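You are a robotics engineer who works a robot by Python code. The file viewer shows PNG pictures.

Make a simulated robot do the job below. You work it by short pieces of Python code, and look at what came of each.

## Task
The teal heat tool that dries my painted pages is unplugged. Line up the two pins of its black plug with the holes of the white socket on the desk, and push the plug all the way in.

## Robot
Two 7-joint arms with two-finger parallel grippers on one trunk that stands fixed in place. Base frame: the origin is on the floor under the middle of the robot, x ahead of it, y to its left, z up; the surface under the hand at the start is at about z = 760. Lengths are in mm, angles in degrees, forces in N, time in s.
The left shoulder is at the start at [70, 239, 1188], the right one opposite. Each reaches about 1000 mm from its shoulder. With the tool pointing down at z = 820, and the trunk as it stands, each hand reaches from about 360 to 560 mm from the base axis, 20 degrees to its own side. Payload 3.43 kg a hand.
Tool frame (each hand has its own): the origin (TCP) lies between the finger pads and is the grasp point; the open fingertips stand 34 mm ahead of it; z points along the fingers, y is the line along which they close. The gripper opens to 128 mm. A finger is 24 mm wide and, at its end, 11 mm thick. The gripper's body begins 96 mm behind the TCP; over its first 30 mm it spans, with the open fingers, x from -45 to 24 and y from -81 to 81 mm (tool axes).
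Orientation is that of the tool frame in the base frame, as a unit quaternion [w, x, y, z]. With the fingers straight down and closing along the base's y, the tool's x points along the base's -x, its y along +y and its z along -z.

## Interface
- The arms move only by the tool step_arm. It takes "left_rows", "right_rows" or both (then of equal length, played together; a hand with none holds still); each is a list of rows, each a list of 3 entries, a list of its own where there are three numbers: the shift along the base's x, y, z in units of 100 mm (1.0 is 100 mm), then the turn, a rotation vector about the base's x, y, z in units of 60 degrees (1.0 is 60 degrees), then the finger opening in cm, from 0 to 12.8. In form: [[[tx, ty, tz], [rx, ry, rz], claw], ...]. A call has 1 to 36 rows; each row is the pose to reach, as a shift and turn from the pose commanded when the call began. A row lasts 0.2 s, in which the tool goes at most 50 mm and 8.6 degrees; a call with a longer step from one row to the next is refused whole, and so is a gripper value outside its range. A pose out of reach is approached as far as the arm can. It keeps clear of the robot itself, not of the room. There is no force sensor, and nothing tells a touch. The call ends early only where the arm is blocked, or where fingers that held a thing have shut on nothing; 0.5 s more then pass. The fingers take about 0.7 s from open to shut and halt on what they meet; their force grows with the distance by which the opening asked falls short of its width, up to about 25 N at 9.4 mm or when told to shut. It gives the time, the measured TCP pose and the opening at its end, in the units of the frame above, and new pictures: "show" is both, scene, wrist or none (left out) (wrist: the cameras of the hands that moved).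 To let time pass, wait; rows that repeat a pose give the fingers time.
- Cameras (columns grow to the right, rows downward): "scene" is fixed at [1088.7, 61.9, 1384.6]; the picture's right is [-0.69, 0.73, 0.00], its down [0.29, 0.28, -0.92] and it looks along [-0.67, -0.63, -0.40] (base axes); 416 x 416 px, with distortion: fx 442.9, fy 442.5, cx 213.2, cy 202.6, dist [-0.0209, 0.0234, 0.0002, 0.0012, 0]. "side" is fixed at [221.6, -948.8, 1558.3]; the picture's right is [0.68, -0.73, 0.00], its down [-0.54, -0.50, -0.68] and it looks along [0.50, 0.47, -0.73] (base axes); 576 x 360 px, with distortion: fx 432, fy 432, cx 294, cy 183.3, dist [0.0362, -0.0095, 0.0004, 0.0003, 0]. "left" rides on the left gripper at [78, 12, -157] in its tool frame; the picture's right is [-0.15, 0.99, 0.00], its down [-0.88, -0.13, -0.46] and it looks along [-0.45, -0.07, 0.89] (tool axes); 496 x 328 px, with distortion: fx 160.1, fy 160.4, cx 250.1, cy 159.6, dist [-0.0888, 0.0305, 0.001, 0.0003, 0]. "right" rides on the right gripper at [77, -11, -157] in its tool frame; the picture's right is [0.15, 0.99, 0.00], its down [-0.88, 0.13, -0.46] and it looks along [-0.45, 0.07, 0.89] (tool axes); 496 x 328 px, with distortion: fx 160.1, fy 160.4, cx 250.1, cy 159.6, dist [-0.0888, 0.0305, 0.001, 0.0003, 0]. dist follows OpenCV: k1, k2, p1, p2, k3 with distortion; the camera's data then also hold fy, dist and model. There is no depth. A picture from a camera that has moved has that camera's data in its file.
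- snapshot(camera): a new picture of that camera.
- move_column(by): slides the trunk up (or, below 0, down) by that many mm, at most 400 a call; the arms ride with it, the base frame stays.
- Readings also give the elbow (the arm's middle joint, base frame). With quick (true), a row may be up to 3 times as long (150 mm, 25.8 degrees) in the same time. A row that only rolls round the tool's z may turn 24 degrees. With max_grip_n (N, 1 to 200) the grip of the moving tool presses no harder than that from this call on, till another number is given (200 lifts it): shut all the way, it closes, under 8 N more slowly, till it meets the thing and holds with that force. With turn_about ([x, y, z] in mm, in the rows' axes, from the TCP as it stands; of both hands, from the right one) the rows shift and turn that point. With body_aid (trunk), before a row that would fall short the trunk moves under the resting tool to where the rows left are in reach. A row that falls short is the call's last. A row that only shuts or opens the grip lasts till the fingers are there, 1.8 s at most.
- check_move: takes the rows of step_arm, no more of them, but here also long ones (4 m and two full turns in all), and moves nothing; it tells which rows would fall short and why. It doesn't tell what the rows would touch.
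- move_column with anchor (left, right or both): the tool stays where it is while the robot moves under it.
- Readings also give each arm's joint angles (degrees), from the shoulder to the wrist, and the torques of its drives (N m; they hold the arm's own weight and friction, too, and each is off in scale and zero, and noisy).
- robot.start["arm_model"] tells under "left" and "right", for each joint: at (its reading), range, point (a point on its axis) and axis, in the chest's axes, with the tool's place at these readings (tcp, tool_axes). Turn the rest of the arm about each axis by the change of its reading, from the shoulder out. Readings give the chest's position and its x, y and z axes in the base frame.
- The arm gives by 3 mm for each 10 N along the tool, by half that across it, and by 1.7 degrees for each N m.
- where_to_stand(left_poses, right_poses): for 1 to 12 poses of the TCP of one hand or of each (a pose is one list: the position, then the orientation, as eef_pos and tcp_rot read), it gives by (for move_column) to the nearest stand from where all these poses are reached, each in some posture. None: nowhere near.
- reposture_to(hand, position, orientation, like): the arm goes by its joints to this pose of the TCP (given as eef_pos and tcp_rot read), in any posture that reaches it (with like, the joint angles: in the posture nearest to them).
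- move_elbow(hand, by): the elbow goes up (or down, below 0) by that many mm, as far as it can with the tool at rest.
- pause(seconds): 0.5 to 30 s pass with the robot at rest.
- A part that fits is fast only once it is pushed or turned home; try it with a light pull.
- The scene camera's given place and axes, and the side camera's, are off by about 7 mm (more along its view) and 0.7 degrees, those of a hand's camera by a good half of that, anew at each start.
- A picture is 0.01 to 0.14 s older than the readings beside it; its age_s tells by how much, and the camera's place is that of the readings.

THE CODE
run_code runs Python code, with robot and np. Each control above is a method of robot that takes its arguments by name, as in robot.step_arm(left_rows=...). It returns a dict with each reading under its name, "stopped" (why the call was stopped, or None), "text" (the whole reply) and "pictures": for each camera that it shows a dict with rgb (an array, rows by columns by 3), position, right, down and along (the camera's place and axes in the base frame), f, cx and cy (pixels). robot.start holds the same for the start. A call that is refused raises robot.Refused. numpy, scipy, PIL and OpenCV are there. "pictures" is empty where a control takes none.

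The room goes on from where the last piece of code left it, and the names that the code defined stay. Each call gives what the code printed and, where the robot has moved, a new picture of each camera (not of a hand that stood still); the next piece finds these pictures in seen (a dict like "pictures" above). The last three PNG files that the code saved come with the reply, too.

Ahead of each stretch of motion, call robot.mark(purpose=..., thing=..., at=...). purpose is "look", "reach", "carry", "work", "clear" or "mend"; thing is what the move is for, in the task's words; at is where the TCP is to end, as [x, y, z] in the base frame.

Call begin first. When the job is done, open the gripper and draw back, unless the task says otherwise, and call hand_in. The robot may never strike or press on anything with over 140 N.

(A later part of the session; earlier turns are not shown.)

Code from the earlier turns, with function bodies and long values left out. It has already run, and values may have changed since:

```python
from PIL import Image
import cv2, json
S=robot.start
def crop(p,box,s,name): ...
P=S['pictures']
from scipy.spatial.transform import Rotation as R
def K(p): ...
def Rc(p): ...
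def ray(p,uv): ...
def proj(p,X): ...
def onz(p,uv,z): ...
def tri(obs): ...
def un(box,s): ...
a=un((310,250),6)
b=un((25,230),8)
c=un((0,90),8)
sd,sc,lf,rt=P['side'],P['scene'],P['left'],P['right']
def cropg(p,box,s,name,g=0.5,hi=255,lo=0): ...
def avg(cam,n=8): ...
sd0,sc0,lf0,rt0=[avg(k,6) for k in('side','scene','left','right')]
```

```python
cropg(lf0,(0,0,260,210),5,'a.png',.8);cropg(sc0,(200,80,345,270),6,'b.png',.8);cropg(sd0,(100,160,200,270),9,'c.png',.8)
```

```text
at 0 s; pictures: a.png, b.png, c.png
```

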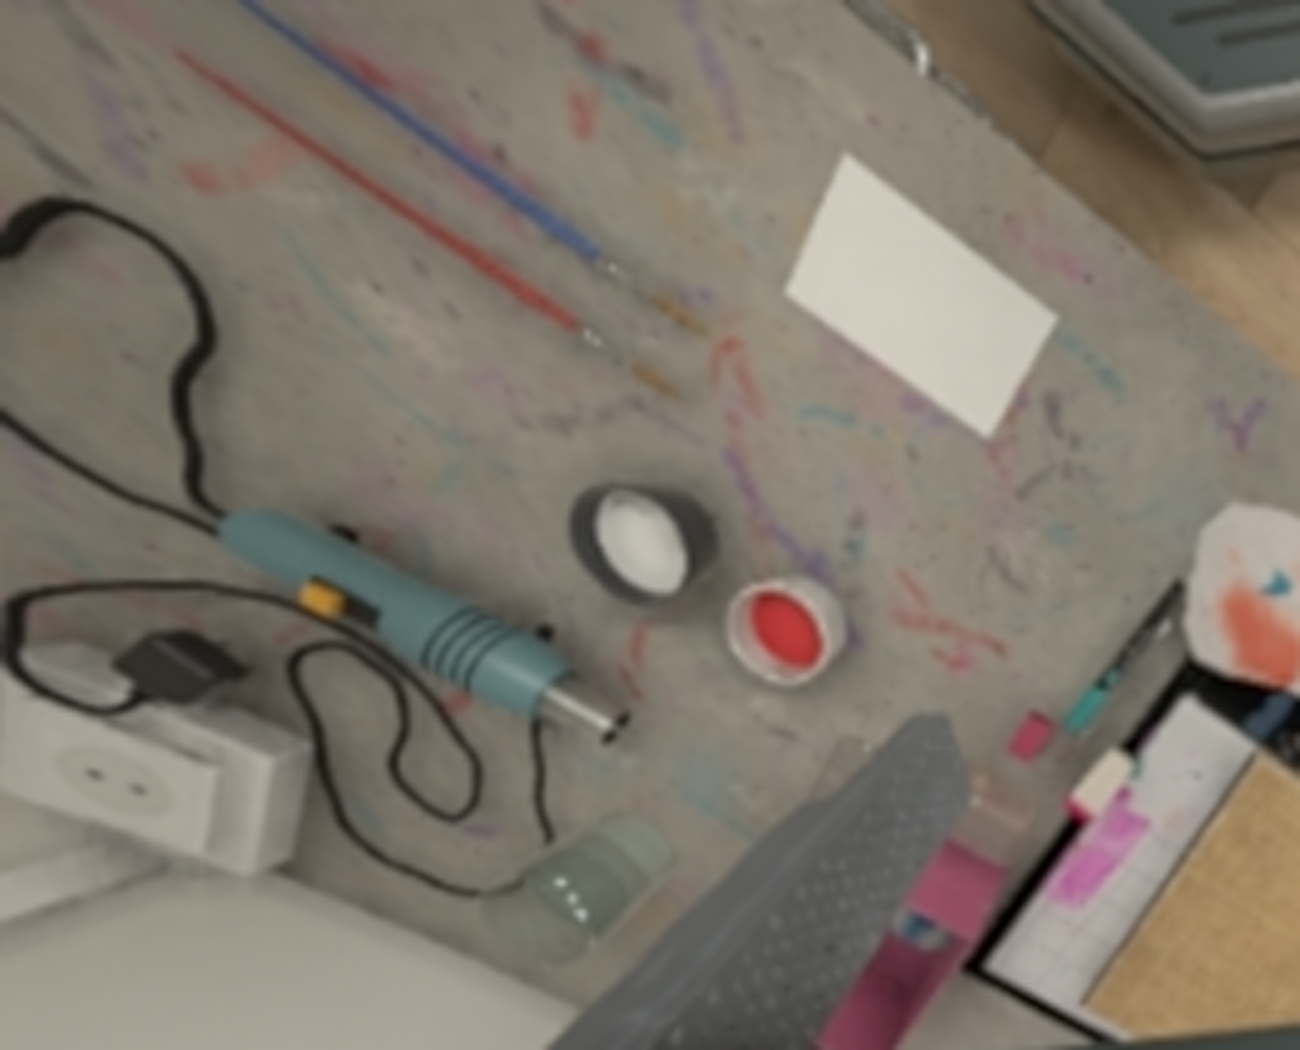

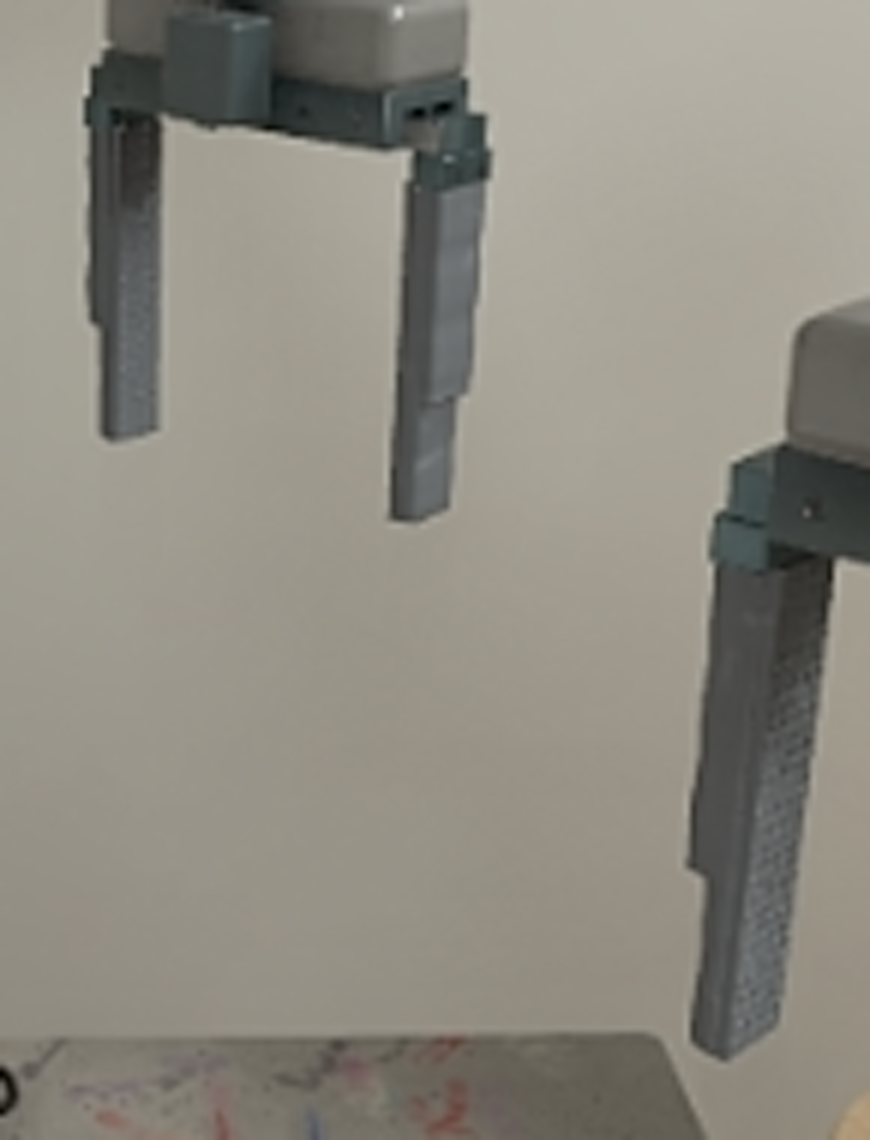

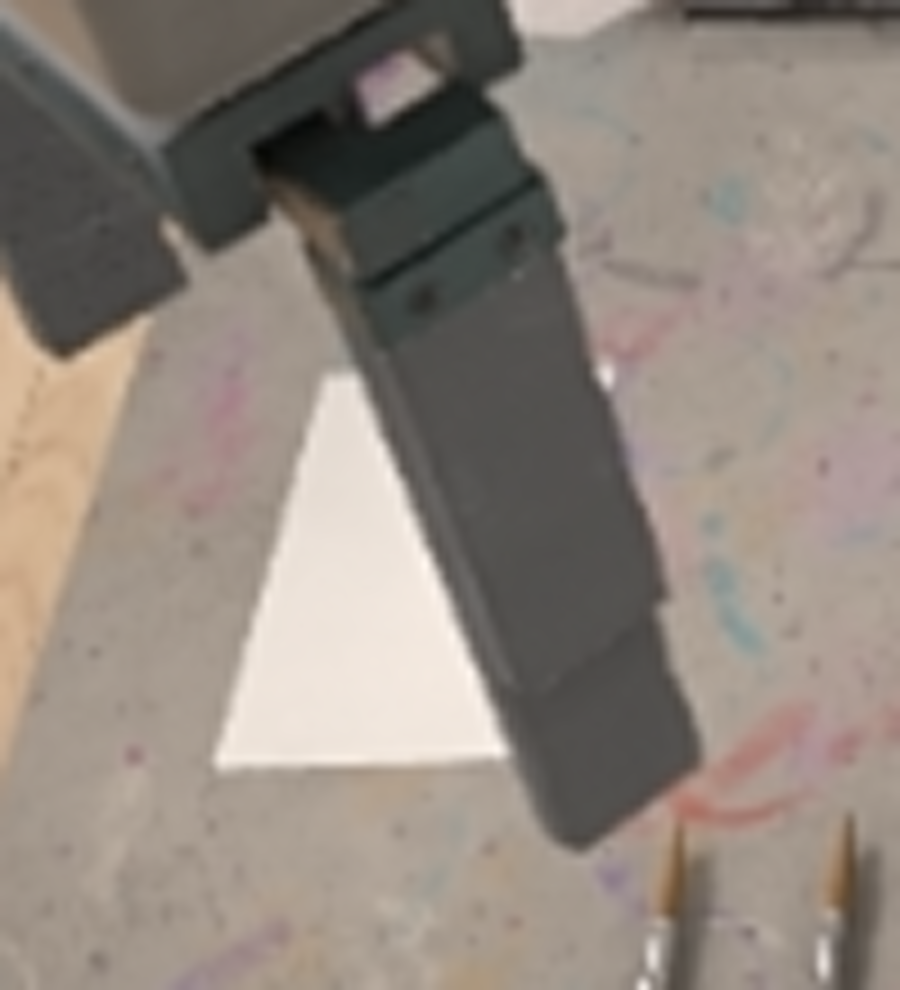

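```python
from scipy.optimize import least_squares
A=un((100,120),4);B=un((0,130),4);C=un((120,10),6);D=un((0,0),5);E=un((200,80),6);F=un((100,160),9)
cams={'sd':sd0,'sc':sc0,'rt':rt0,'lf':lf0}
free={
'h1':dict(sd=a(622,426),sc=b(341,243),lf=c(221,542)),
'h2':dict(sd=a(638,487),sc=b(359,212),lf=c(151,519)),
'c1':dict(sd=a(470,338),sc=b(447,305),lf=c(345,512)),
'c2':dict(sd=a(726,331),sc=b(182,302),lf=c(328,645)),
'c3':dict(sd=a(800,588),sc=b(235,168)),
'c4':dict(sd=a(517,596),sc=b(503,167)),
'sw':dict(sd=A(768,651),sc=B(607,571),lf=D(321,598),rt=C(513,906)),
'T_p1':dict(sd=F(216,770),sc=B(1277,784),lf=D(846,152),rt=C(1203,689)),
'T_p2':dict(sc=B(1136,786),lf=D(784,292),rt=C(1083,769)),
'T_p3':dict(sd=F(326,374),sc=B(1343,961),lf=D(1059,318),rt=C(1293,859)),
'T_p4':dict(sc=B(1183,963),lf=D(989,439)),
'T_pink':dict(sd=A(60,760),sc=B(1186,618),rt=C(1036,457)),
'blue_end':dict(sd=A(227,947),sc=B(1008,540),rt=C(758,424)),
'red_fer':dict(sd=A(363,616),sc=B(967,680),rt=C(881,735),lf=D(576,325)),
'blue_fer':dict(sd=A(284,619),sc=B(1034,680),rt=C(941,695),lf=D(597,257)),
'box1':dict(sd=A(669,156),sc=B(646,891)),
'box2':dict(sd=A(919,151),sc=B(293,895)),
'T_dot':dict(sd=F(134,755),sc=B(1317,791),rt=C(1241,674),lf=D(873,119)),
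}
known=[('sd',F(578,855),(347.3,-600.3,1076.8)),('sd',F(705,765),(371.3,-600.3,1076.8)),('sd',F(60,362),(347.3,-461.3,1076.8)),('sd',F(190,285),(371.3,-461.3,1076.8)),
('sc',E(115,441),(371.3,-589.3,1076.8)),('sc',E(159,431),(347.3,-589.3,1076.8)),('sc',E(413,522),(371.3,-450.3,1076.8)),('sc',E(449,510),(347.3,-450.3,1076.8)),
('sc',E(725,1062),(605.5,-183.9,1067.7)),('sc',E(778,1040),(581.5,-183.9,1067.7)),
('rt',C(478,712),(347.3,-589.3,1076.8)),('rt',C(1085,800),(347.3,-461.3,1076.8)),('rt',C(1055,890),(371.3,-461.3,1076.8)),
('lf',D(945,712),(581.5,-183.9,1067.7)),('lf',D(972,785),(605.5,-183.9,1067.7))]
def adj(p,d):
    q=dict(p); q['position']=np.array(p['position'])+d[:3]; r=R.from_rotvec(np.radians(d[3:6])).as_matrix()
    for k in('right','down','along'): q[k]=r@np.array(p[k])
    return q
names=list(free);cn=list(cams)
x0=np.r_[np.zeros(24),np.concatenate([tri([(cams[k],v) for k,v in free[n].items()])[0] for n in names]),760]
def res(x):
    cc={k:adj(cams[k],x[6*i:6*i+6]) for i,k in enumerate(cn)};r=[]
    for j,n in enumerate(names):
        X=x[24+3*j:27+3*j]
        for k,v in free[n].items(): r+=list((proj(cc[k],X)[0]-v)/.4)
        if n.startswith('T_'): r.append((X[2]-x[-1])/.5)
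    for k,v,X in known: r+=list((proj(cc[k],np.array(X))[0]-v)/.7)
    for i,k in enumerate(cn):
        s=(6,.6) if i<2 else (3,.35)
        r+=list(x[6*i:6*i+3]/s[0])+list(x[6*i+3:6*i+6]/s[1])
    return np.array(r)
o=least_squares(res,x0,loss='soft_l1');x=o.x
print(np.sqrt(np.mean(o.fun**2)),np.abs(o.fun).max(),x[:24].reshape(4,6),x[-1])
CC={k:adj(cams[k],x[6*i:6*i+6]) for i,k in enumerate(cn)}
PT={n:x[24+3*j:27+3*j] for j,n in enumerate(names)}
for n in names: print(n,PT[n])
```

```text
0.8489756031728085 5.971725263715868 [[ 9.13  4.65 -1.83 -0.01  0.21  0.03]
 [ 3.16  7.04 -0.6   0.29  0.01  0.01]
 [ 2.75 -0.31  1.65  0.26 -0.12  0.11]
 [ 7.54  8.21 -6.44  0.16 -0.57  0.44]] 759.0974703249527
h1 [ 642.97 -858.17  798.32]
h2 [ 629.56 -871.96  798.37]
c1 [ 637.02 -807.16  795.49]
c2 [ 694.16 -864.58  795.49]
c3 [ 637.25 -923.16  796.57]
c4 [ 578.55 -864.06  796.26]
sw [ 543.25 -645.01  809.8 ]
T_p1 [ 380.49 -286.38  758.95]
T_p2 [ 434.48 -340.39  759.19]
T_p3 [ 470.99 -196.19  759.14]
T_p4 [ 524.5  -250.2   759.24]
T_pink [ 283.7  -408.51  759.19]
blue_end [ 287.   -545.95  758.32]
red_fer [ 432.6  -458.65  767.07]
blue_fer [ 404.73 -430.53  767.01]
box1 [ 727.66 -392.61  848.72]
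box2 [ 831.94 -498.59  848.45]
T_dot [ 369.59 -268.01  758.86]
at 0 s; pictures: none, as the robot has not moved
```

```python
for k,v,X in known: print(k,proj(CC[k],np.array(X))[0]-v)
known=[k for k in known if k[0]!='lf']
o=least_squares(res,x0,loss='soft_l1');x=o.x
print(np.sqrt(np.mean(o.fun**2)),np.abs(o.fun).max(),x[:24].reshape(4,6),x[-1])
CC={k:adj(cams[k],x[6*i:6*i+6]) for i,k in enumerate(cn)}; DD={k:x[6*i:6*i+6].copy() for i,k in enumerate(cn)}
PT={n:x[24+3*j:27+3*j] for j,n in enumerate(names)}
for n in names[:7]: print(n,PT[n])
from scipy import ndimage as ni
def gray(p): return np.asarray(p['rgb'],float).mean(2)
SG=np.array([[i,j,k] for i in(-1,1) for j in(-1,1) for k in(-1,1)],float)
from scipy.spatial import ConvexHull
def sil_dist(p,ctr,Rm,half,rad,uv):
    # signed distance (px) of uv from the outline of a rounded box
    V=ctr+(SG*(half-rad))@Rm.T
    v=ctr-p['position'];v/=np.linalg.norm(v);e1=np.cross(v,[0,0,1.]);e1/=np.linalg.norm(e1);e2=np.cross(v,e1)
    t=np.linspace(0,2*np.pi,24,endpoint=False);ring=rad*(np.outer(np.cos(t),e1)+np.outer(np.sin(t),e2))
    q=proj(p,(V[:,None]+ring[None]).reshape(-1,3));h=ConvexHull(q)
    return (uv@h.equations[:,:2].T+h.equations[:,2]).max(1),q[h.vertices]
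a2=un((335,300),20);b2=un((90,248),24);c2=un((15,115),22)
OUT={'sd':[a2(*q) for q in[(285,182),(350,200),(420,218),(540,250),(600,270),(640,310),(635,380),(622,440),(590,600),(570,655),(525,692),(450,668),(350,635),(260,610),(200,590),(178,540),(183,450),(200,380),(228,270),(248,210)]],
'sc':[b2(*q) for q in[(400,207),(500,228),(600,252),(680,278),(693,350),(693,420),(640,475),(580,530),(520,574),(440,558),(320,522),(250,490),(238,420),(290,288),(340,245)]],
'lf':[c2(*q) for q in[(160,390),(240,322),(320,255),(420,243),(520,245),(600,295),(700,365),(765,420),(720,462),(650,470),(560,522),(470,565),(400,548),(220,442)]]}
def Rp(v): return R.from_euler('ZYX',v,degrees=True).as_matrix()
def rb(y,keys):
    return np.concatenate([sil_dist(CC[k],y[:3],Rp(y[3:6]),y[6:9],y[9],np.array(OUT[k]))[0] for k in keys]+[[(y[9]-3)*.1]])
for keys in(['sd','sc','lf'],['sd','sc']):
    o=least_squares(rb,[572,-778,790,-65,0,0,18,18,10,3],args=(keys,),diff_step=None);print(o.x,np.sqrt(np.mean(o.fun**2)))
    if len(keys)==3: plug0=o.x
U=np.array([1,1,0])/2**.5;W=np.array([1,-1,0])/2**.5
def uw(X): return np.array([X@U,X@W,X[2]])
for n,ob in {'duct foot corner':[('sd',a(850,385)),('sc',b(130,322))],'relief':[('sd',a(345,450)),('sc',b(603,247))],'relief end':[('sd',a(390,461)),('sc',b(577,243))],'cord loop':[('sd',a(497,560)),('sc',b(512,203))],'tool end':[('sd',A(775,785)),('sc',B(620,545))]}.items():
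    X,e=tri([(CC[k],v) for k,v in ob]);print(n,X,uw(X),e)
print('wall',uw(onz(CC['sd'],A(1290,400),759)),uw(onz(CC['sc'],B(60,700),759)))
print('socket',uw((PT['h1']+PT['h2'])/2),'plug',uw(plug0[:3]),'switch',uw(PT['sw']))
print('duct',[uw(onz(CC['sd'],a(*q),780)) for q in[(885,510),(855,420),(930,510)]])
```

```text
sd [-0.57  0.18]
sd [ 0.31 -0.98]
sd [0.19 0.47]
sd [0.38 0.02]
sc [ 0.33 -0.04]
sc [-0.04 -0.61]
sc [-0.58  0.34]
sc [ 0.2  -0.34]
sc [0.15 1.32]
sc [ 0.19 -1.38]
rt [0.83 0.03]
rt [-0.44 -0.52]
rt [-0.43  0.85]
lf [ 0.08 -1.03]
lf [0.34 1.56]
0.8185722962124037 6.057162752710568 [[10.11  5.74 -2.69 -0.04  0.27  0.05]
 [ 0.25  5.93 -2.19  0.24  0.03  0.06]
 [ 2.88 -0.11  1.62  0.2  -0.08  0.12]
 [ 2.44  4.14 -3.87  0.48 -1.07  0.46]] 760.0655572999422
h1 [ 641.9  -857.45  799.21]
h2 [ 628.57 -871.17  799.17]
c1 [ 635.89 -806.62  796.48]
c2 [ 692.87 -863.87  796.56]
c3 [ 636.18 -922.26  797.6 ]
c4 [ 577.65 -863.37  797.29]
sw [ 542.29 -645.02  810.79]
[ 571.55 -778.48  791.11  -66.59   -3.13   -1.67   18.61   16.4    10.86
    3.69] 0.38101620991757806
[ 571.89 -778.38  790.94  -66.18   -3.86    2.81   18.72   17.28   11.06
    4.42] 0.10886532856850886
duct foot corner [ 703.53 -896.37  783.61] [-136.36 1131.29  783.61] [7.87 7.87]
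relief [ 581.41 -800.42  794.85] [-154.86  977.1   794.85] [1.49 1.49]
relief end [ 586.41 -811.26  794.29] [-158.99  988.3   794.29] [0.55 0.55]
cord loop [ 584.53 -852.    791.48] [-189.13 1015.78  791.48] [0.32 0.32]
tool end [ 500.46 -687.05  791.44] [-131.94  839.7   791.44] [1.31 1.31]
wall [ 110.41 1149.15  759.  ] [ -24.21 1150.59  759.  ]
socket [-161.98 1060.34  799.19] plug [-146.32  954.61  791.11] switch [-72.64 839.56 810.79]
duct [array([-172.61, 1140.03,  780.  ]), array([-143.72, 1139.34,  780.  ]), array([-173.  , 1153.67,  780.  ])]
at 0 s; pictures: none, as the robot has not moved
```

```python
def q2R(q): return R.from_quat([q[1],q[2],q[3],q[0]])
def R2q(r): q=r.as_quat(); return [float(q[3]),float(q[0]),float(q[1]),float(q[2])]
def toolR(yaw,th):
    d=np.array([np.cos(np.radians(yaw)),np.sin(np.radians(yaw)),0]);t=np.radians(th)
    z=d*np.sin(t)-np.array([0,0,1])*np.cos(t);xx=-d*np.cos(t)-np.array([0,0,1])*np.sin(t)
    return R.from_matrix(np.c_[xx,np.cross(z,xx),z])
cmd={'p':np.array(S['right_eef_pos']),'r':q2R(S['right_tcp_rot']),'g':12.8}
def row(p,r,g): return [[float(v) for v in (p-cmd['p'])/100],[float(v) for v in np.degrees((r*cmd['r'].inv()).as_rotvec())/60],float(g)]
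def path(p,r,g,n,via=None):
    rv=(r*cmd['r'].inv()).as_rotvec();out=[]
    for i in range(1,n+1):
        t=i/n;s=t*t*(3-2*t)
        if via is None: q=cmd['p']+(p-cmd['p'])*s
        else:
            pts=[cmd['p']]+list(via)+[p]
            while len(pts)>1: pts=[u*(1-s)+v*s for u,v in zip(pts,pts[1:])]
            q=pts[0]
        out.append((q,R.from_rotvec(rv*s)*cmd['r'],cmd['g']+(g-cmd['g'])*s))
    return out
LOG=[]
def go(ps,**kw):
    o=robot.step_arm(right_rows=[row(*q) for q in ps],**kw)
    cmd.update(p=np.array(ps[-1][0]),r=ps[-1][1],g=ps[-1][2]);LOG.append(o)
    print('stopped',o['stopped'],'t',o['t'],'pos',o['right_eef_pos'],'err',np.array(o['right_eef_pos'])-cmd['p'],'rot err',np.degrees((q2R(o['right_tcp_rot'])*cmd['r'].inv()).as_rotvec()),'gap',o['right_finger_gap'])
    print(o['right_joint angles'],o['right_joint torques'],o['chest position'])
    return o
def tcp_for(ctr,yaw,th,s0=-3,h0=-8):
    r=toolR(yaw,th);d=np.array([np.cos(np.radians(yaw)),np.sin(np.radians(yaw)),0])
    return ctr+s0*d+[0,0,h0]-r.apply([12,0,34]),r
sock=(PT['h1']+PT['h2'])/2
for th in(33,38,42):
    pg,rg=tcp_for(np.array([571.7,-778.4,791]),-66.3,th+3);ps,rs=tcp_for(sock+[0,0,11],-44.2,th)
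    pre=pg-rg.apply([0,0,70])
    print(th,pg,ps,pre)
    print(robot.check_move(right_rows=[row(pre,rg,7),row(pg,rg,7),row(pg+[0,0,60],rg,7),row(ps+[0,0,35],rs,7),row(ps-[0,0,12],rs,7)])['text'])
    print(robot.where_to_stand(right_poses=[list(map(float,pg))+R2q(rg),list(map(float,ps))+R2q(rs)])['text'])
```

```text
33 [ 566.36 -766.24  817.56] [ 627.02 -856.33  837.24] [ 549.83 -728.57  874.19]
every row is in reach
by: -100.0
38 [ 565.17 -763.52  816.53] [ 624.85 -854.22  836.37] [ 546.71 -721.47  869.36]
every row is in reach
by: -100.0
42 [ 564.24 -761.41  815.53] [ 623.16 -852.58  835.48] [ 544.35 -716.09  865.02]
every row is in reach
by: -100.0
at 0 s; pictures: scene, side
```

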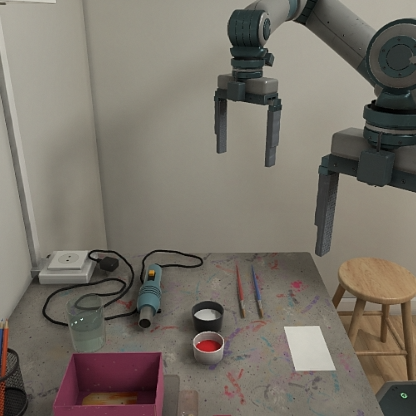

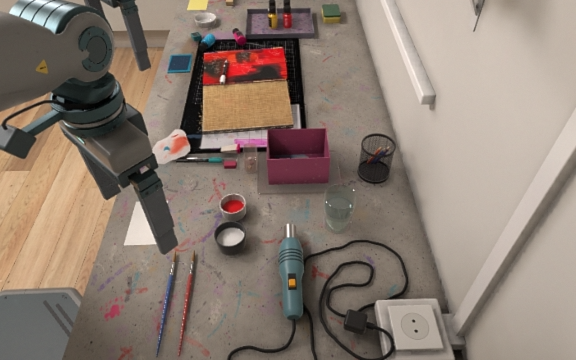

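```python
pg,rg=tcp_for(np.array([571.7,-778.4,791]),-66.3,41);pre=pg-rg.apply([0,0,55])+[0,0,10]
ps=path(pre,rg,6.5,15)
print(robot.check_move(right_rows=[row(*q) for q in ps])['text'])
robot.mark(purpose='reach',thing='black plug',at=[float(v) for v in pre])
o1=go(ps)
rt1,sd1,sc1=avg('right',12),avg('side',4),avg('scene',4)
cropg(rt1,(170,60,330,200),7,'a.png',.7)
```

```text
every row is in reach
stopped None t 4.2 pos [548.7, -730.8, 866.4] err [-1.96 -0.32 -1.64] rot err [ 0.11  0.2  -0.15] gap 65.0
[-53.1, 112.7, 15.0, 97.5, 49.8, -56.5, 116.0] [17.39, 14.58, 7.34, -2.36, -0.75, -0.33, 0.08] [4.7, -2.3, 1188.0]
at 4 s; pictures: scene, right, side, a.png
```

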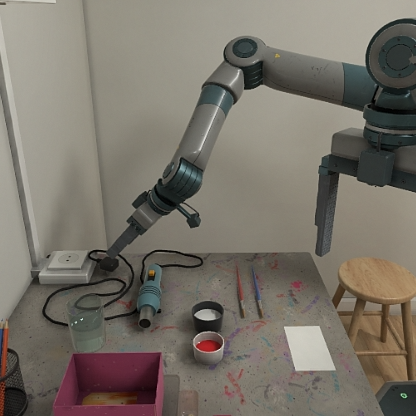

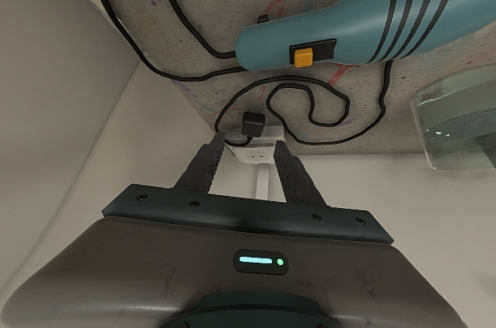

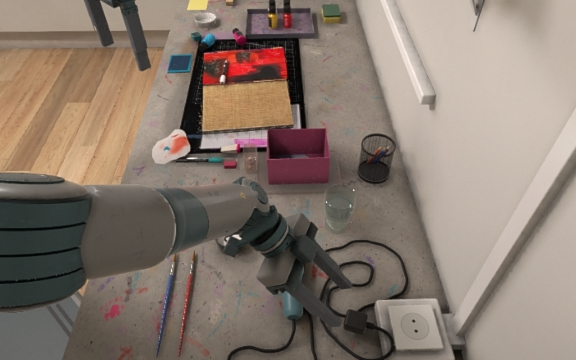

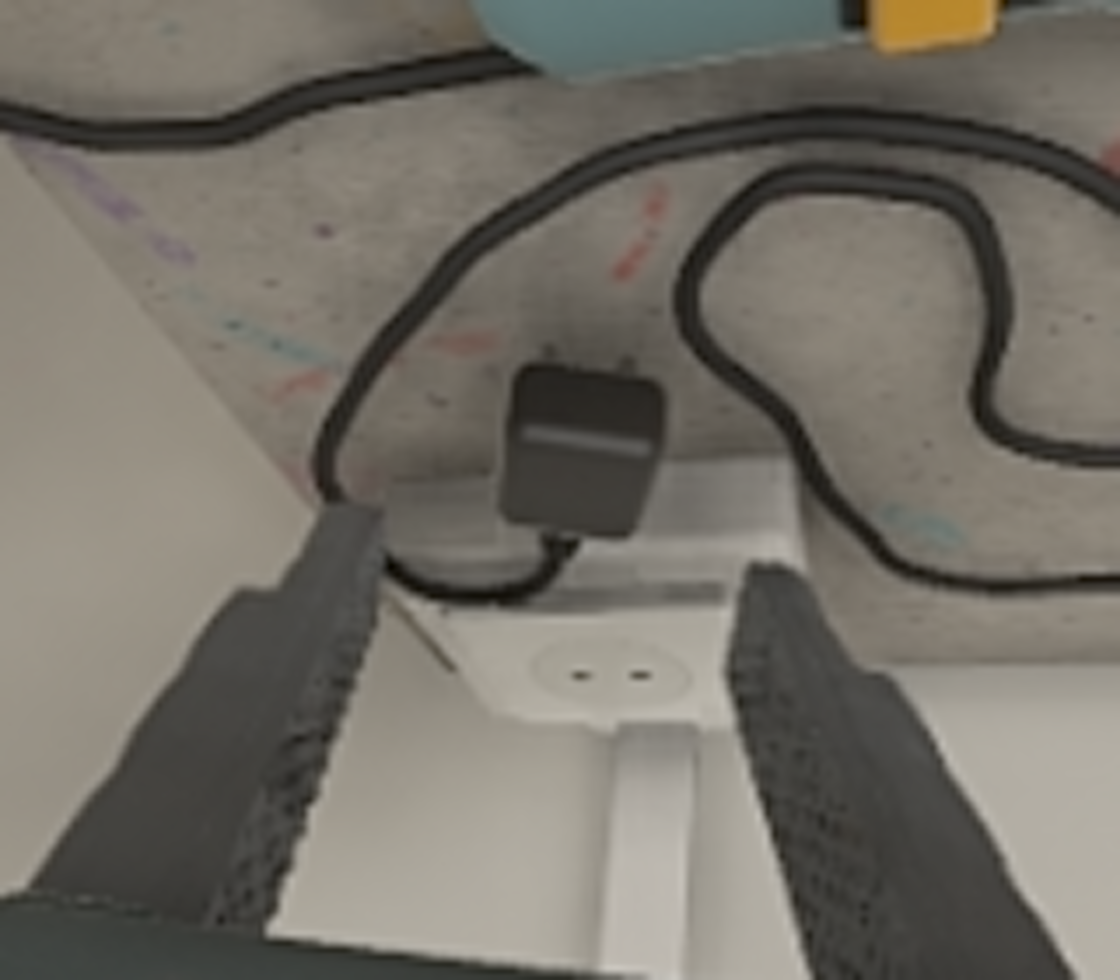

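```python
cropg(rt1,(205,100,295,170),14,'a.png',.7);cropg(sd1,(305,270,385,345),13,'b.png',.7,180);cropg(sc1,(90,225,145,280),18,'c.png',.7,160)
sn=robot.snapshot(camera='right');print({k:v for k,v in sn.items() if k not in('pictures',)})
print(rt1['position'],o1['right_eef_pos'])
```

```text
{'stopped': None, 'text': 'taken', 'taken': ''}
[ 475.8 -588.1  935.9] [548.7, -730.8, 866.4]
at 4 s; pictures: a.png, b.png, c.png
```

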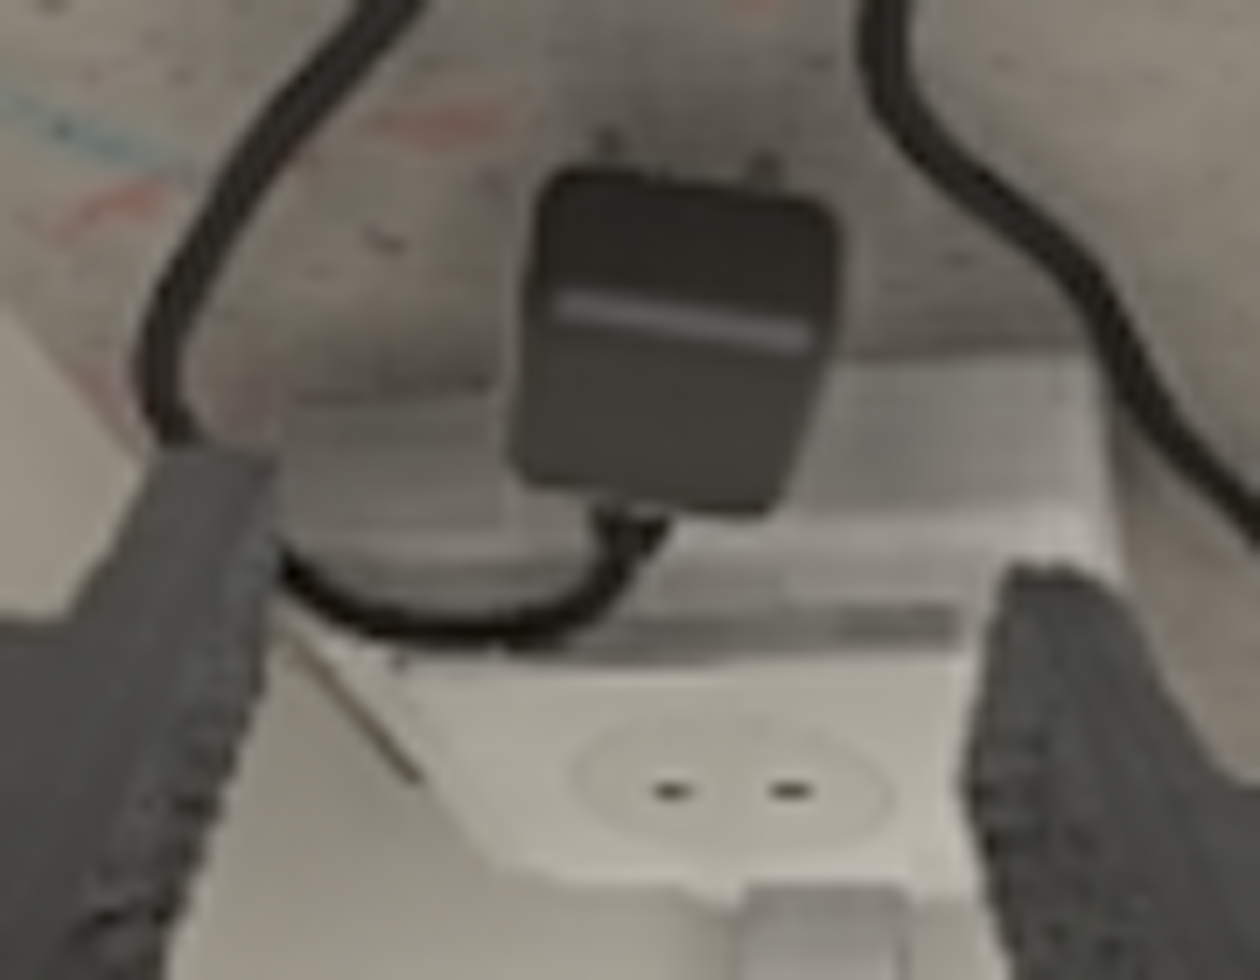

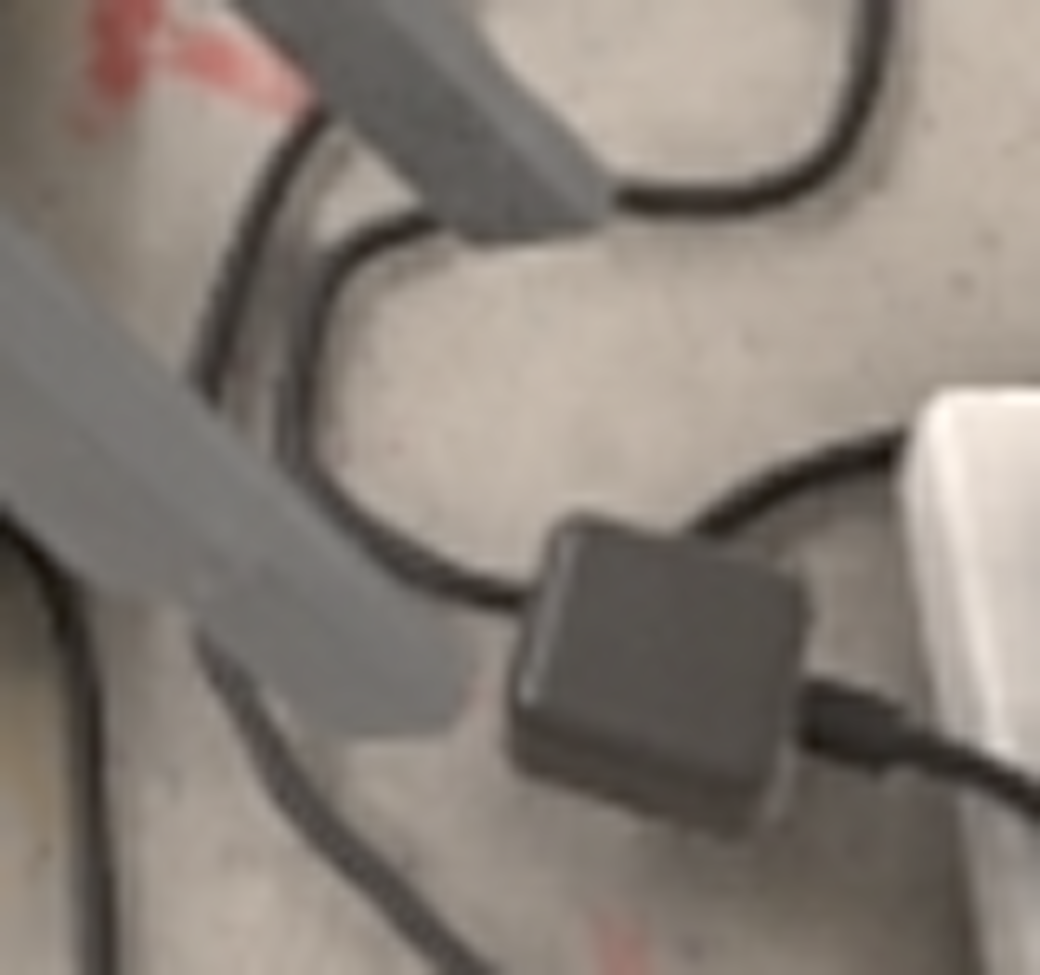

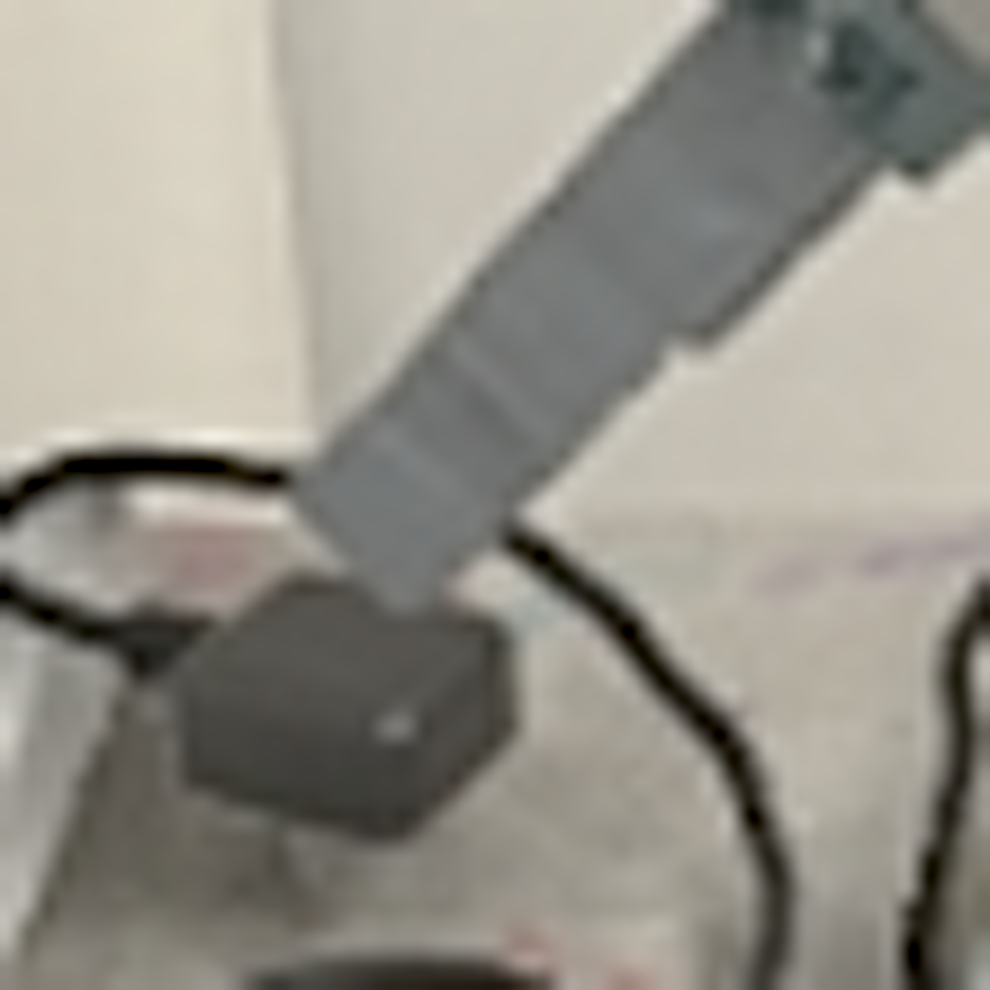

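```python
# nominal mount
def camR(p):
    u,_,v=np.linalg.svd(Rc(p).T);return u@v
r1=q2R(o1['right_tcp_rot']).as_matrix();r0=q2R(S['right_tcp_rot']).as_matrix()
m0=r0.T@(rt['position']-S['right_eef_pos']);m1=r1.T@(rt1['position']-o1['right_eef_pos']);print(m0,m1)
Mp=(m0+m1)/2;MR=R.from_matrix([r0.T@camR(rt),r1.T@camR(rt1)]).mean().as_matrix()
def toolpose(p):
    Rt=camR(p)@MR.T;return p['position']-Rt@Mp,Rt
def adjh(p,d):
    t,Rt=toolpose(p);return adj(p,np.r_[Rt@d[:3],Rt@d[3:6]])
def blob(p,uv,r=3):
    g=gray(p);u,v=int(round(uv[0])),int(round(uv[1]));Y,X=np.mgrid[v-r:v+r+1,u-r:u+r+1];w=g[Y,X]
    bg=np.median(np.r_[w[0],w[-1],w[:,0],w[:,-1]]);w=bg-w;w=np.clip(w-.12*w.max(),0,None);return np.array([(w*X).sum(),(w*Y).sum()])/w.sum()
def edges(p,poly,step=1.0,rng=2.0,minc=18,dark=True):
    g=gray(p);out=[];ctr=poly.mean(0);L=np.r_[0,np.cumsum(np.linalg.norm(np.roll(poly,-1,0)-poly,axis=1))]
    for s in np.arange(0,L[-1],step):
        i=np.searchsorted(L,s,'right')-1;e=poly[(i+1)%len(poly)]-poly[i];e/=np.linalg.norm(e);q=poly[i]+e*(s-L[i]);n=np.array([e[1],-e[0]])
        if n@(q-ctr)<0:n=-n
        t=np.arange(-rng-1,rng+1.01,.05);pr=ni.map_coordinates(g,[q[1]+t*n[1],q[0]+t*n[0]],order=3,mode='nearest')
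        d=pr[30:]-pr[:-30];tt=t[15:-15]
        if not dark:d=np.abs(d)
        k=d.argmax()
        if d[k]>minc and 3<k<len(d)-4: out.append(q+tt[k]*n)
    return np.array(out)
G=un((205,100),14);H=un((305,270),13);I=un((90,225),18);J=un((170,60),7)
views={'sd':sd0,'sc':sc0,'rt':rt0,'lf':lf0,'rt1':rt1}
free['h1']['rt1']=G(790,791);free['h2']['rt1']=G(671,792)
for n in('h1','h2'):
    for k in free[n]:
        nb=blob(views[k],free[n][k],2 if k=='sc' else 3);print(n,k,nb-free[n][k]);free[n][k]=nb
free['T_d2']=dict(sd=blob(sd0,a(134,635)),rt1=blob(rt1,J(323,231)))
free['T_d3']=dict(sd=blob(sd0,a(334,617),2),rt1=blob(rt1,G(392,241),2))
free['sw']['rt1']=(303,56.5)
t1,R1=toolpose(rt1)
def tp(t,Rt,v): return t+Rt@np.array(v,float)
known2=known+[('rt1',G(277,458),tp(t1,R1,(12,-32.5,34))),('rt1',G(1005,563),tp(t1,R1,(12,32.5,34))),('rt1',G(958,785),tp(t1,R1,(-12,32.5,34))),
('sd',H(462,247),tp(t1,R1,(12,32.5,34))),('sd',H(603,234),tp(t1,R1,(-12,32.5,34))),('sd',H(330,740),tp(t1,R1,(12,-43.5,34))),('sd',H(455,732),tp(t1,R1,(-12,-43.5,34))),('sd',H(486,655),tp(t1,R1,(-12,-32.5,34))),
('sc',I(290,492),tp(t1,R1,(-12,43.5,34))),('sc',I(408,622),tp(t1,R1,(12,43.5,34)))]
def mkcams(x):
    return {k:(adjh(p,x[12:18]) if k.startswith('rt') else adj(p,x[{'sd':0,'sc':6,'lf':18}[k[:2]]:][:6])) for k,p in views.items()}
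names=list(free)
def res2(x,ED):
    cc=mkcams(x);r=[];y=x[-11:-1]
    for j,n in enumerate(names):
        X=x[24+3*j:27+3*j];s=.15 if n in('h1','h2') else (1.5 if n=='sw' else .4)
        for k,v in free[n].items(): r+=list((proj(cc[k],X)[0]-v)/(s*(2 if k=='lf' else 1)))
        if n.startswith('T_'): r.append((X[2]-x[-1])/.5)
    for k,v,X in known2: r+=list((proj(cc[k],np.array(X))[0]-v)/.7)
    for i in range(4):
        s=(6,.6) if i<2 else (3,.35)
        r+=list(x[6*i:6*i+3]/s[0])+list(x[6*i+3:6*i+6]/s[1])
    for k,e in ED.items(): r+=list(sil_dist(cc[k],y[:3],Rp(y[3:6]),y[6:9],y[9],e)[0]/.4)
    return np.array(r)
xx=np.r_[DD['sd'],DD['sc'],np.zeros(6),DD['lf'],np.concatenate([tri([(views[k],v) for k,v in free[n].items()])[0] for n in names]),[571.7,-778.4,791,-66.3,-3,0,18.7,17,11,4],760]
ED={k:np.array(OUT[k]) for k in('sd','sc')}
for it in range(2):
    o=least_squares(res2,xx,args=(ED,),loss='soft_l1',max_nfev=25,x_scale='jac');xx=o.x;CC=mkcams(xx);y=xx[-11:-1]
    ED={k:edges(CC[k],sil_dist(CC[k],y[:3],Rp(y[3:6]),y[6:9],y[9],np.zeros((1,2)))[1]) for k in('sd','sc','rt1')}
    print(np.sqrt(np.mean(o.fun**2)),xx[:24].reshape(4,6),xx[-1],y,xx[24:30])
def overlay(p,box,s,name,polys=(),pts=(),g=.7,hi=255):
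    im=cropg(p,box,s,name,g,hi).copy();T=lambda q:np.round((np.array(q)-box[:2]+.5)*s-.5).astype(np.int32)
    for q in polys: cv2.polylines(im,[T(q)],True,(0,255,0),1,cv2.LINE_AA)
    for q in pts: cv2.circle(im,tuple(int(v) for v in T(q)),2,(255,0,0),-1)
    Image.fromarray(im).save(name)
for k,box,s,nm in(('rt1',(225,100,285,165),16,'a.png'),('sd',(335,300,385,345),20,'b.png'),('sc',(90,248,130,283),24,'c.png')):
    pins=[proj(CC[k],[y[:3]+Rp(y[3:6])@[0,q,-y[8]],y[:3]+Rp(y[3:6])@[0,q,-y[8]-19]]) for q in(-9.5,9.5)]
    overlay(CC[k],box,s,nm,[sil_dist(CC[k],y[:3],Rp(y[3:6]),y[6:9],y[9],np.zeros((1,2)))[1]]+pins,ED[k],hi=170)
for k,v,X in known2: print(k,proj(CC[k],np.array(X))[0]-v)
```

```text
[  78.4   -11.39 -156.72] [  75.62   -9.98 -157.13]
h1 sd [-0.06  0.02]
h1 sc [-0.11  0.06]
h1 lf [0.   0.16]
h1 rt1 [ 0.02 -0.04]
h2 sd [-0.25 -0.09]
h2 sc [-0.26  0.08]
h2 lf [0.04 0.01]
h2 rt1 [ 0.08 -0.11]
0.7365895072880133 [[ 9.57  5.68 -2.12 -0.08  0.21  0.07]
 [ 1.9   7.15 -0.76  0.29 -0.01  0.07]
 [-1.34 -0.81 -1.29 -0.26 -0.24 -0.12]
 [ 2.87  3.7  -1.53  0.69 -1.13  0.46]] 758.7639055435312 [ 573.01 -778.59  789.9   -66.12   -3.77    2.94   18.8    17.36   11.18
    4.63] [ 643.39 -857.82  798.11  629.97 -871.27  797.92]
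0.734204895877351 [[ 9.24  4.91 -2.33 -0.03  0.18  0.05]
 [ 2.61  7.27 -1.16  0.24  0.    0.03]
 [-0.11 -1.36 -3.05 -0.27 -0.37 -0.13]
 [ 3.06  4.15 -1.71  0.64 -1.15  0.42]] 758.8998439416554 [ 572.89 -778.89  790.27  -66.51   -2.34    0.36   19.33   17.24   11.46
    5.16] [ 643.23 -858.    798.58  629.76 -871.46  798.42]
sd [-0.74  0.13]
sd [ 0.17 -1.03]
sd [0.02 0.33]
sd [ 0.23 -0.12]
sc [ 0.32 -0.05]
sc [-0.05 -0.62]
sc [-0.58  0.29]
sc [ 0.2  -0.39]
sc [0.14 1.2 ]
sc [ 0.19 -1.5 ]
rt [1.97 1.12]
rt [-0.46  0.41]
rt [-0.43  1.52]
rt1 [ 1.45 -0.62]
rt1 [ 0.02 -0.97]
rt1 [-0.52 -0.19]
sd [0.12 0.67]
sd [-0.39  0.31]
sd [-1.14 -0.09]
sd [ 0.03 -0.15]
sd [-0.68 -0.03]
sc [-0.61  0.65]
sc [0.08 0.49]
at 4 s; pictures: a.png, b.png, c.png
```

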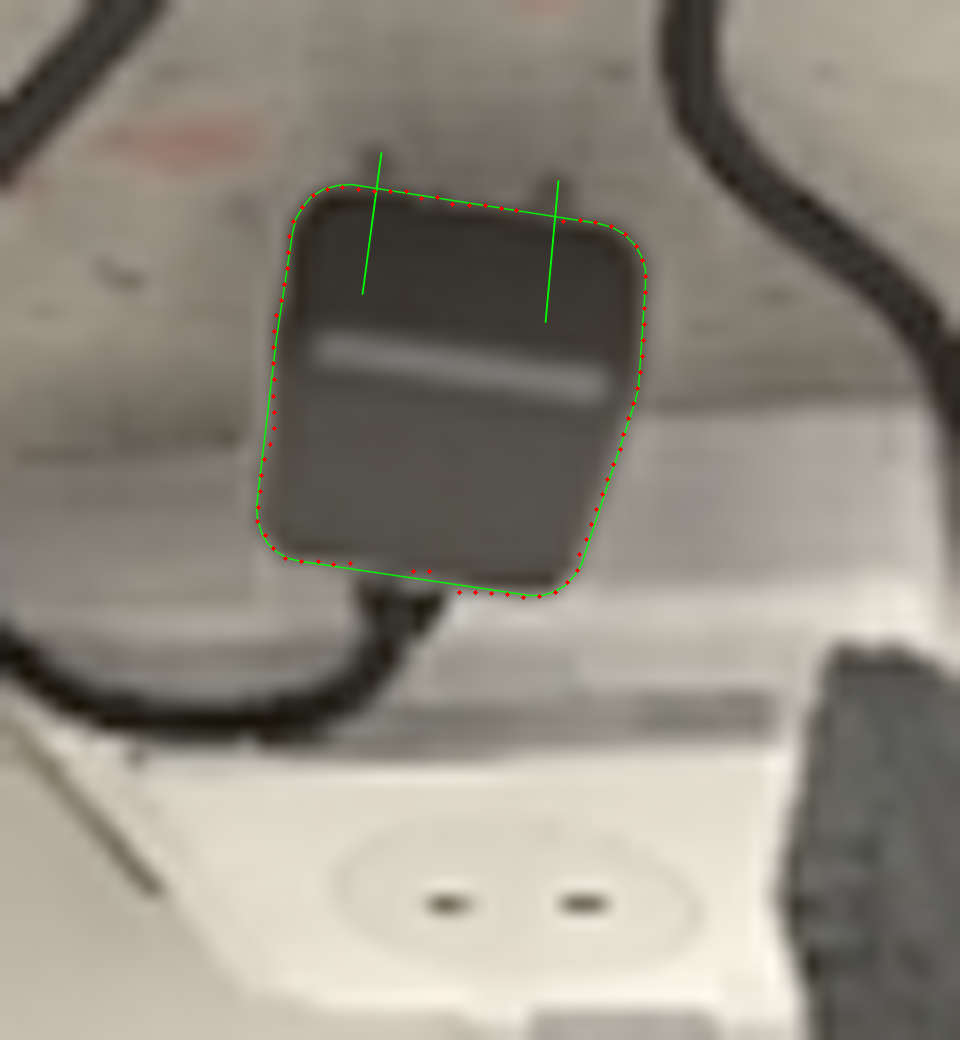

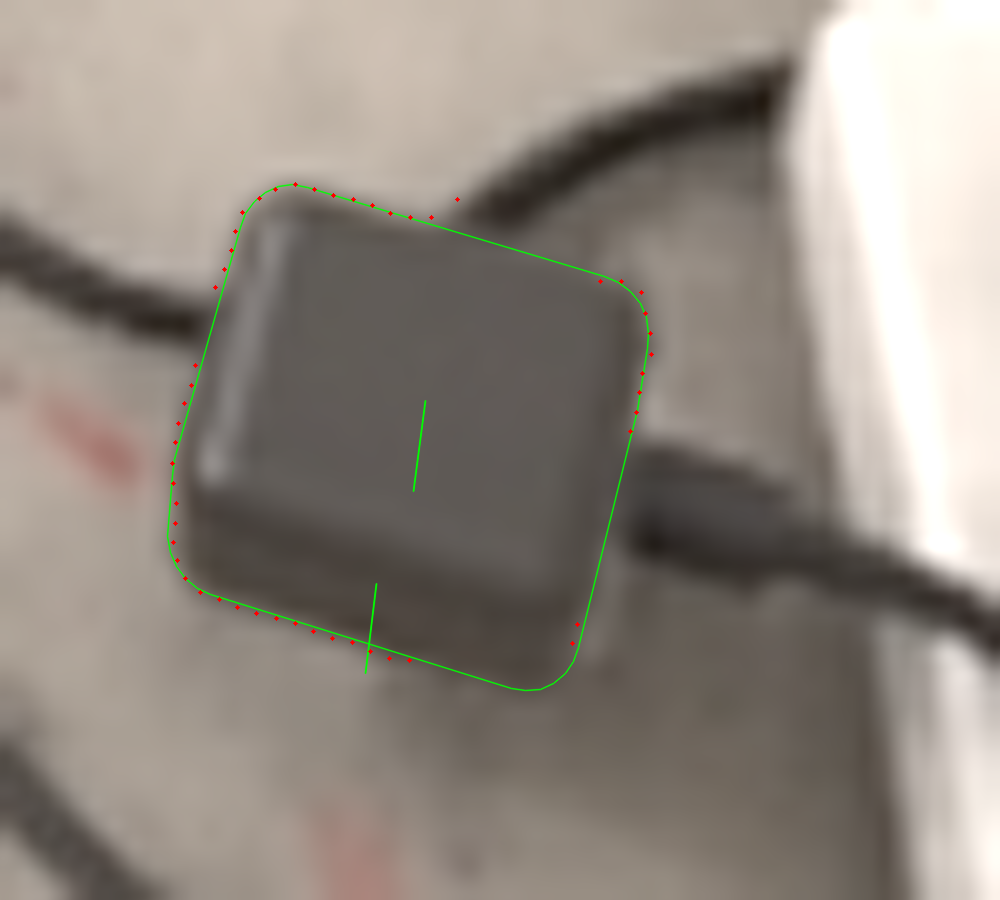

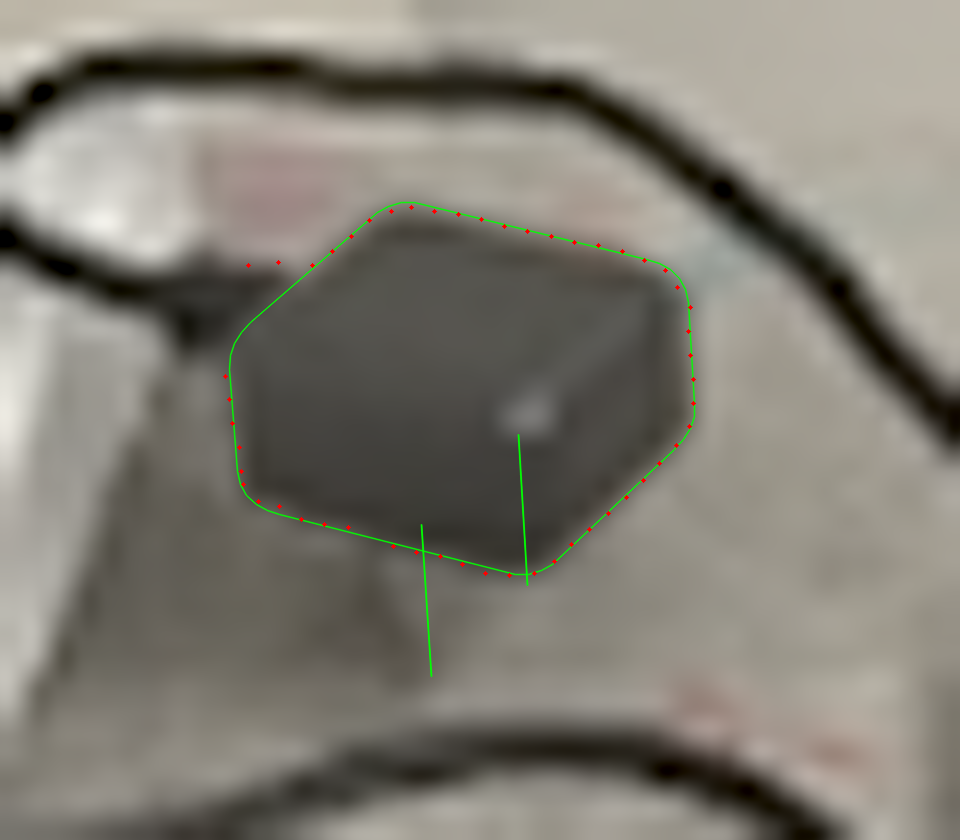

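```python
print(cmd['p'],cmd['p']+cmd['r'].apply([77,-11,-157]),rt1['position'],seen['right']['position'],rt['position'],rt0['position'])
print([robot.snapshot(camera='right')['pictures']['right']['position'] for i in range(3)])
print(np.degrees(R.from_matrix(R1@cmd['r'].as_matrix().T).as_rotvec()),t1)
print(r0.T@camR(rt),r1.T@camR(rt1),sep='\n')
print(R1.T@(y[:3]-t1))
```

```text
[ 550.66 -730.48  868.04] [ 475.83 -587.38  936.01] [ 475.8 -588.1  935.9] [ 475.8 -588.1  935.9] [ 280.9 -537.  1267.5] [ 280.9 -537.  1267.5]
[array([ 475.8, -588.1,  935.9]), array([ 475.8, -588.1,  935.9]), array([ 475.8, -588.1,  935.9])]
[ 0.15  0.16 -0.18] [ 549.69 -731.35  867.4 ]
[[ 0.15 -0.88 -0.45]
 [ 0.99  0.13  0.07]
 [ 0.   -0.46  0.89]]
[[ 0.14 -0.88 -0.45]
 [ 0.99  0.13  0.07]
 [-0.   -0.45  0.89]]
[10.38  2.43 92.93]
at 4 s; pictures: none, as the robot has not moved
```

```python
plugA=y.copy()
pg,rg=tcp_for(plugA[:3],-66.4,41,s0=-2.5,h0=-8.3)
off=cmd['p']-t1
tgt=pg+off+rg.apply([0,.4,0]);print(pg,tgt)
robot.mark(purpose='reach',thing='black plug',at=[float(v) for v in tgt])
o2=go(path(tgt,rg,5.0,7))
rt2,sd2,sc2=avg('right',12),avg('side',4),avg('scene',4)
def cam(p,k): return adjh(p,xx[12:18]) if k=='rt' else adj(p,xx[{'sd':0,'sc':6,'lf':18}[k]:][:6])
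t2,R2=toolpose(rt2);print(t2,t2-pg,R2.T@(plugA[:3]-t2))
def plugpolys(p,y,L=19):
    return [sil_dist(p,y[:3],Rp(y[3:6]),y[6:9],y[9],np.zeros((1,2)))[1]]+[proj(p,[y[:3]+Rp(y[3:6])@[0,q,-y[8]],y[:3]+Rp(y[3:6])@[0,q,-y[8]-L]]) for q in(-9.5,9.5)]
for p,box,s,nm in((cam(rt2,'rt'),(215,105,300,185),12,'a.png'),(cam(sd2,'sd'),(315,280,395,360),12,'b.png'),(cam(sc2,'sc'),(85,235,140,290),18,'c.png')):
    overlay(p,box,s,nm,plugpolys(p,plugA),hi=180)
```

```text
[ 566.59 -764.46  815.5 ] [ 567.94 -763.43  816.14]
stopped None t 6.1 pos [568.2, -761.9, 817.5] err [0.26 1.53 1.36] rot err [ 0.12  0.27 -0.34] gap 50.3
[-65.3, 117.6, 16.4, 86.5, 50.8, -46.2, 119.3] [18.23, 10.89, 5.94, -3.73, -0.63, -0.27, 0.08] [5.0, -2.3, 1188.5]
[ 566.7  -762.71  818.54] [0.11 1.75 3.03] [ 5.38 -0.68 32.71]
at 6 s; pictures: scene, right, side, a.png, b.png, c.png
```

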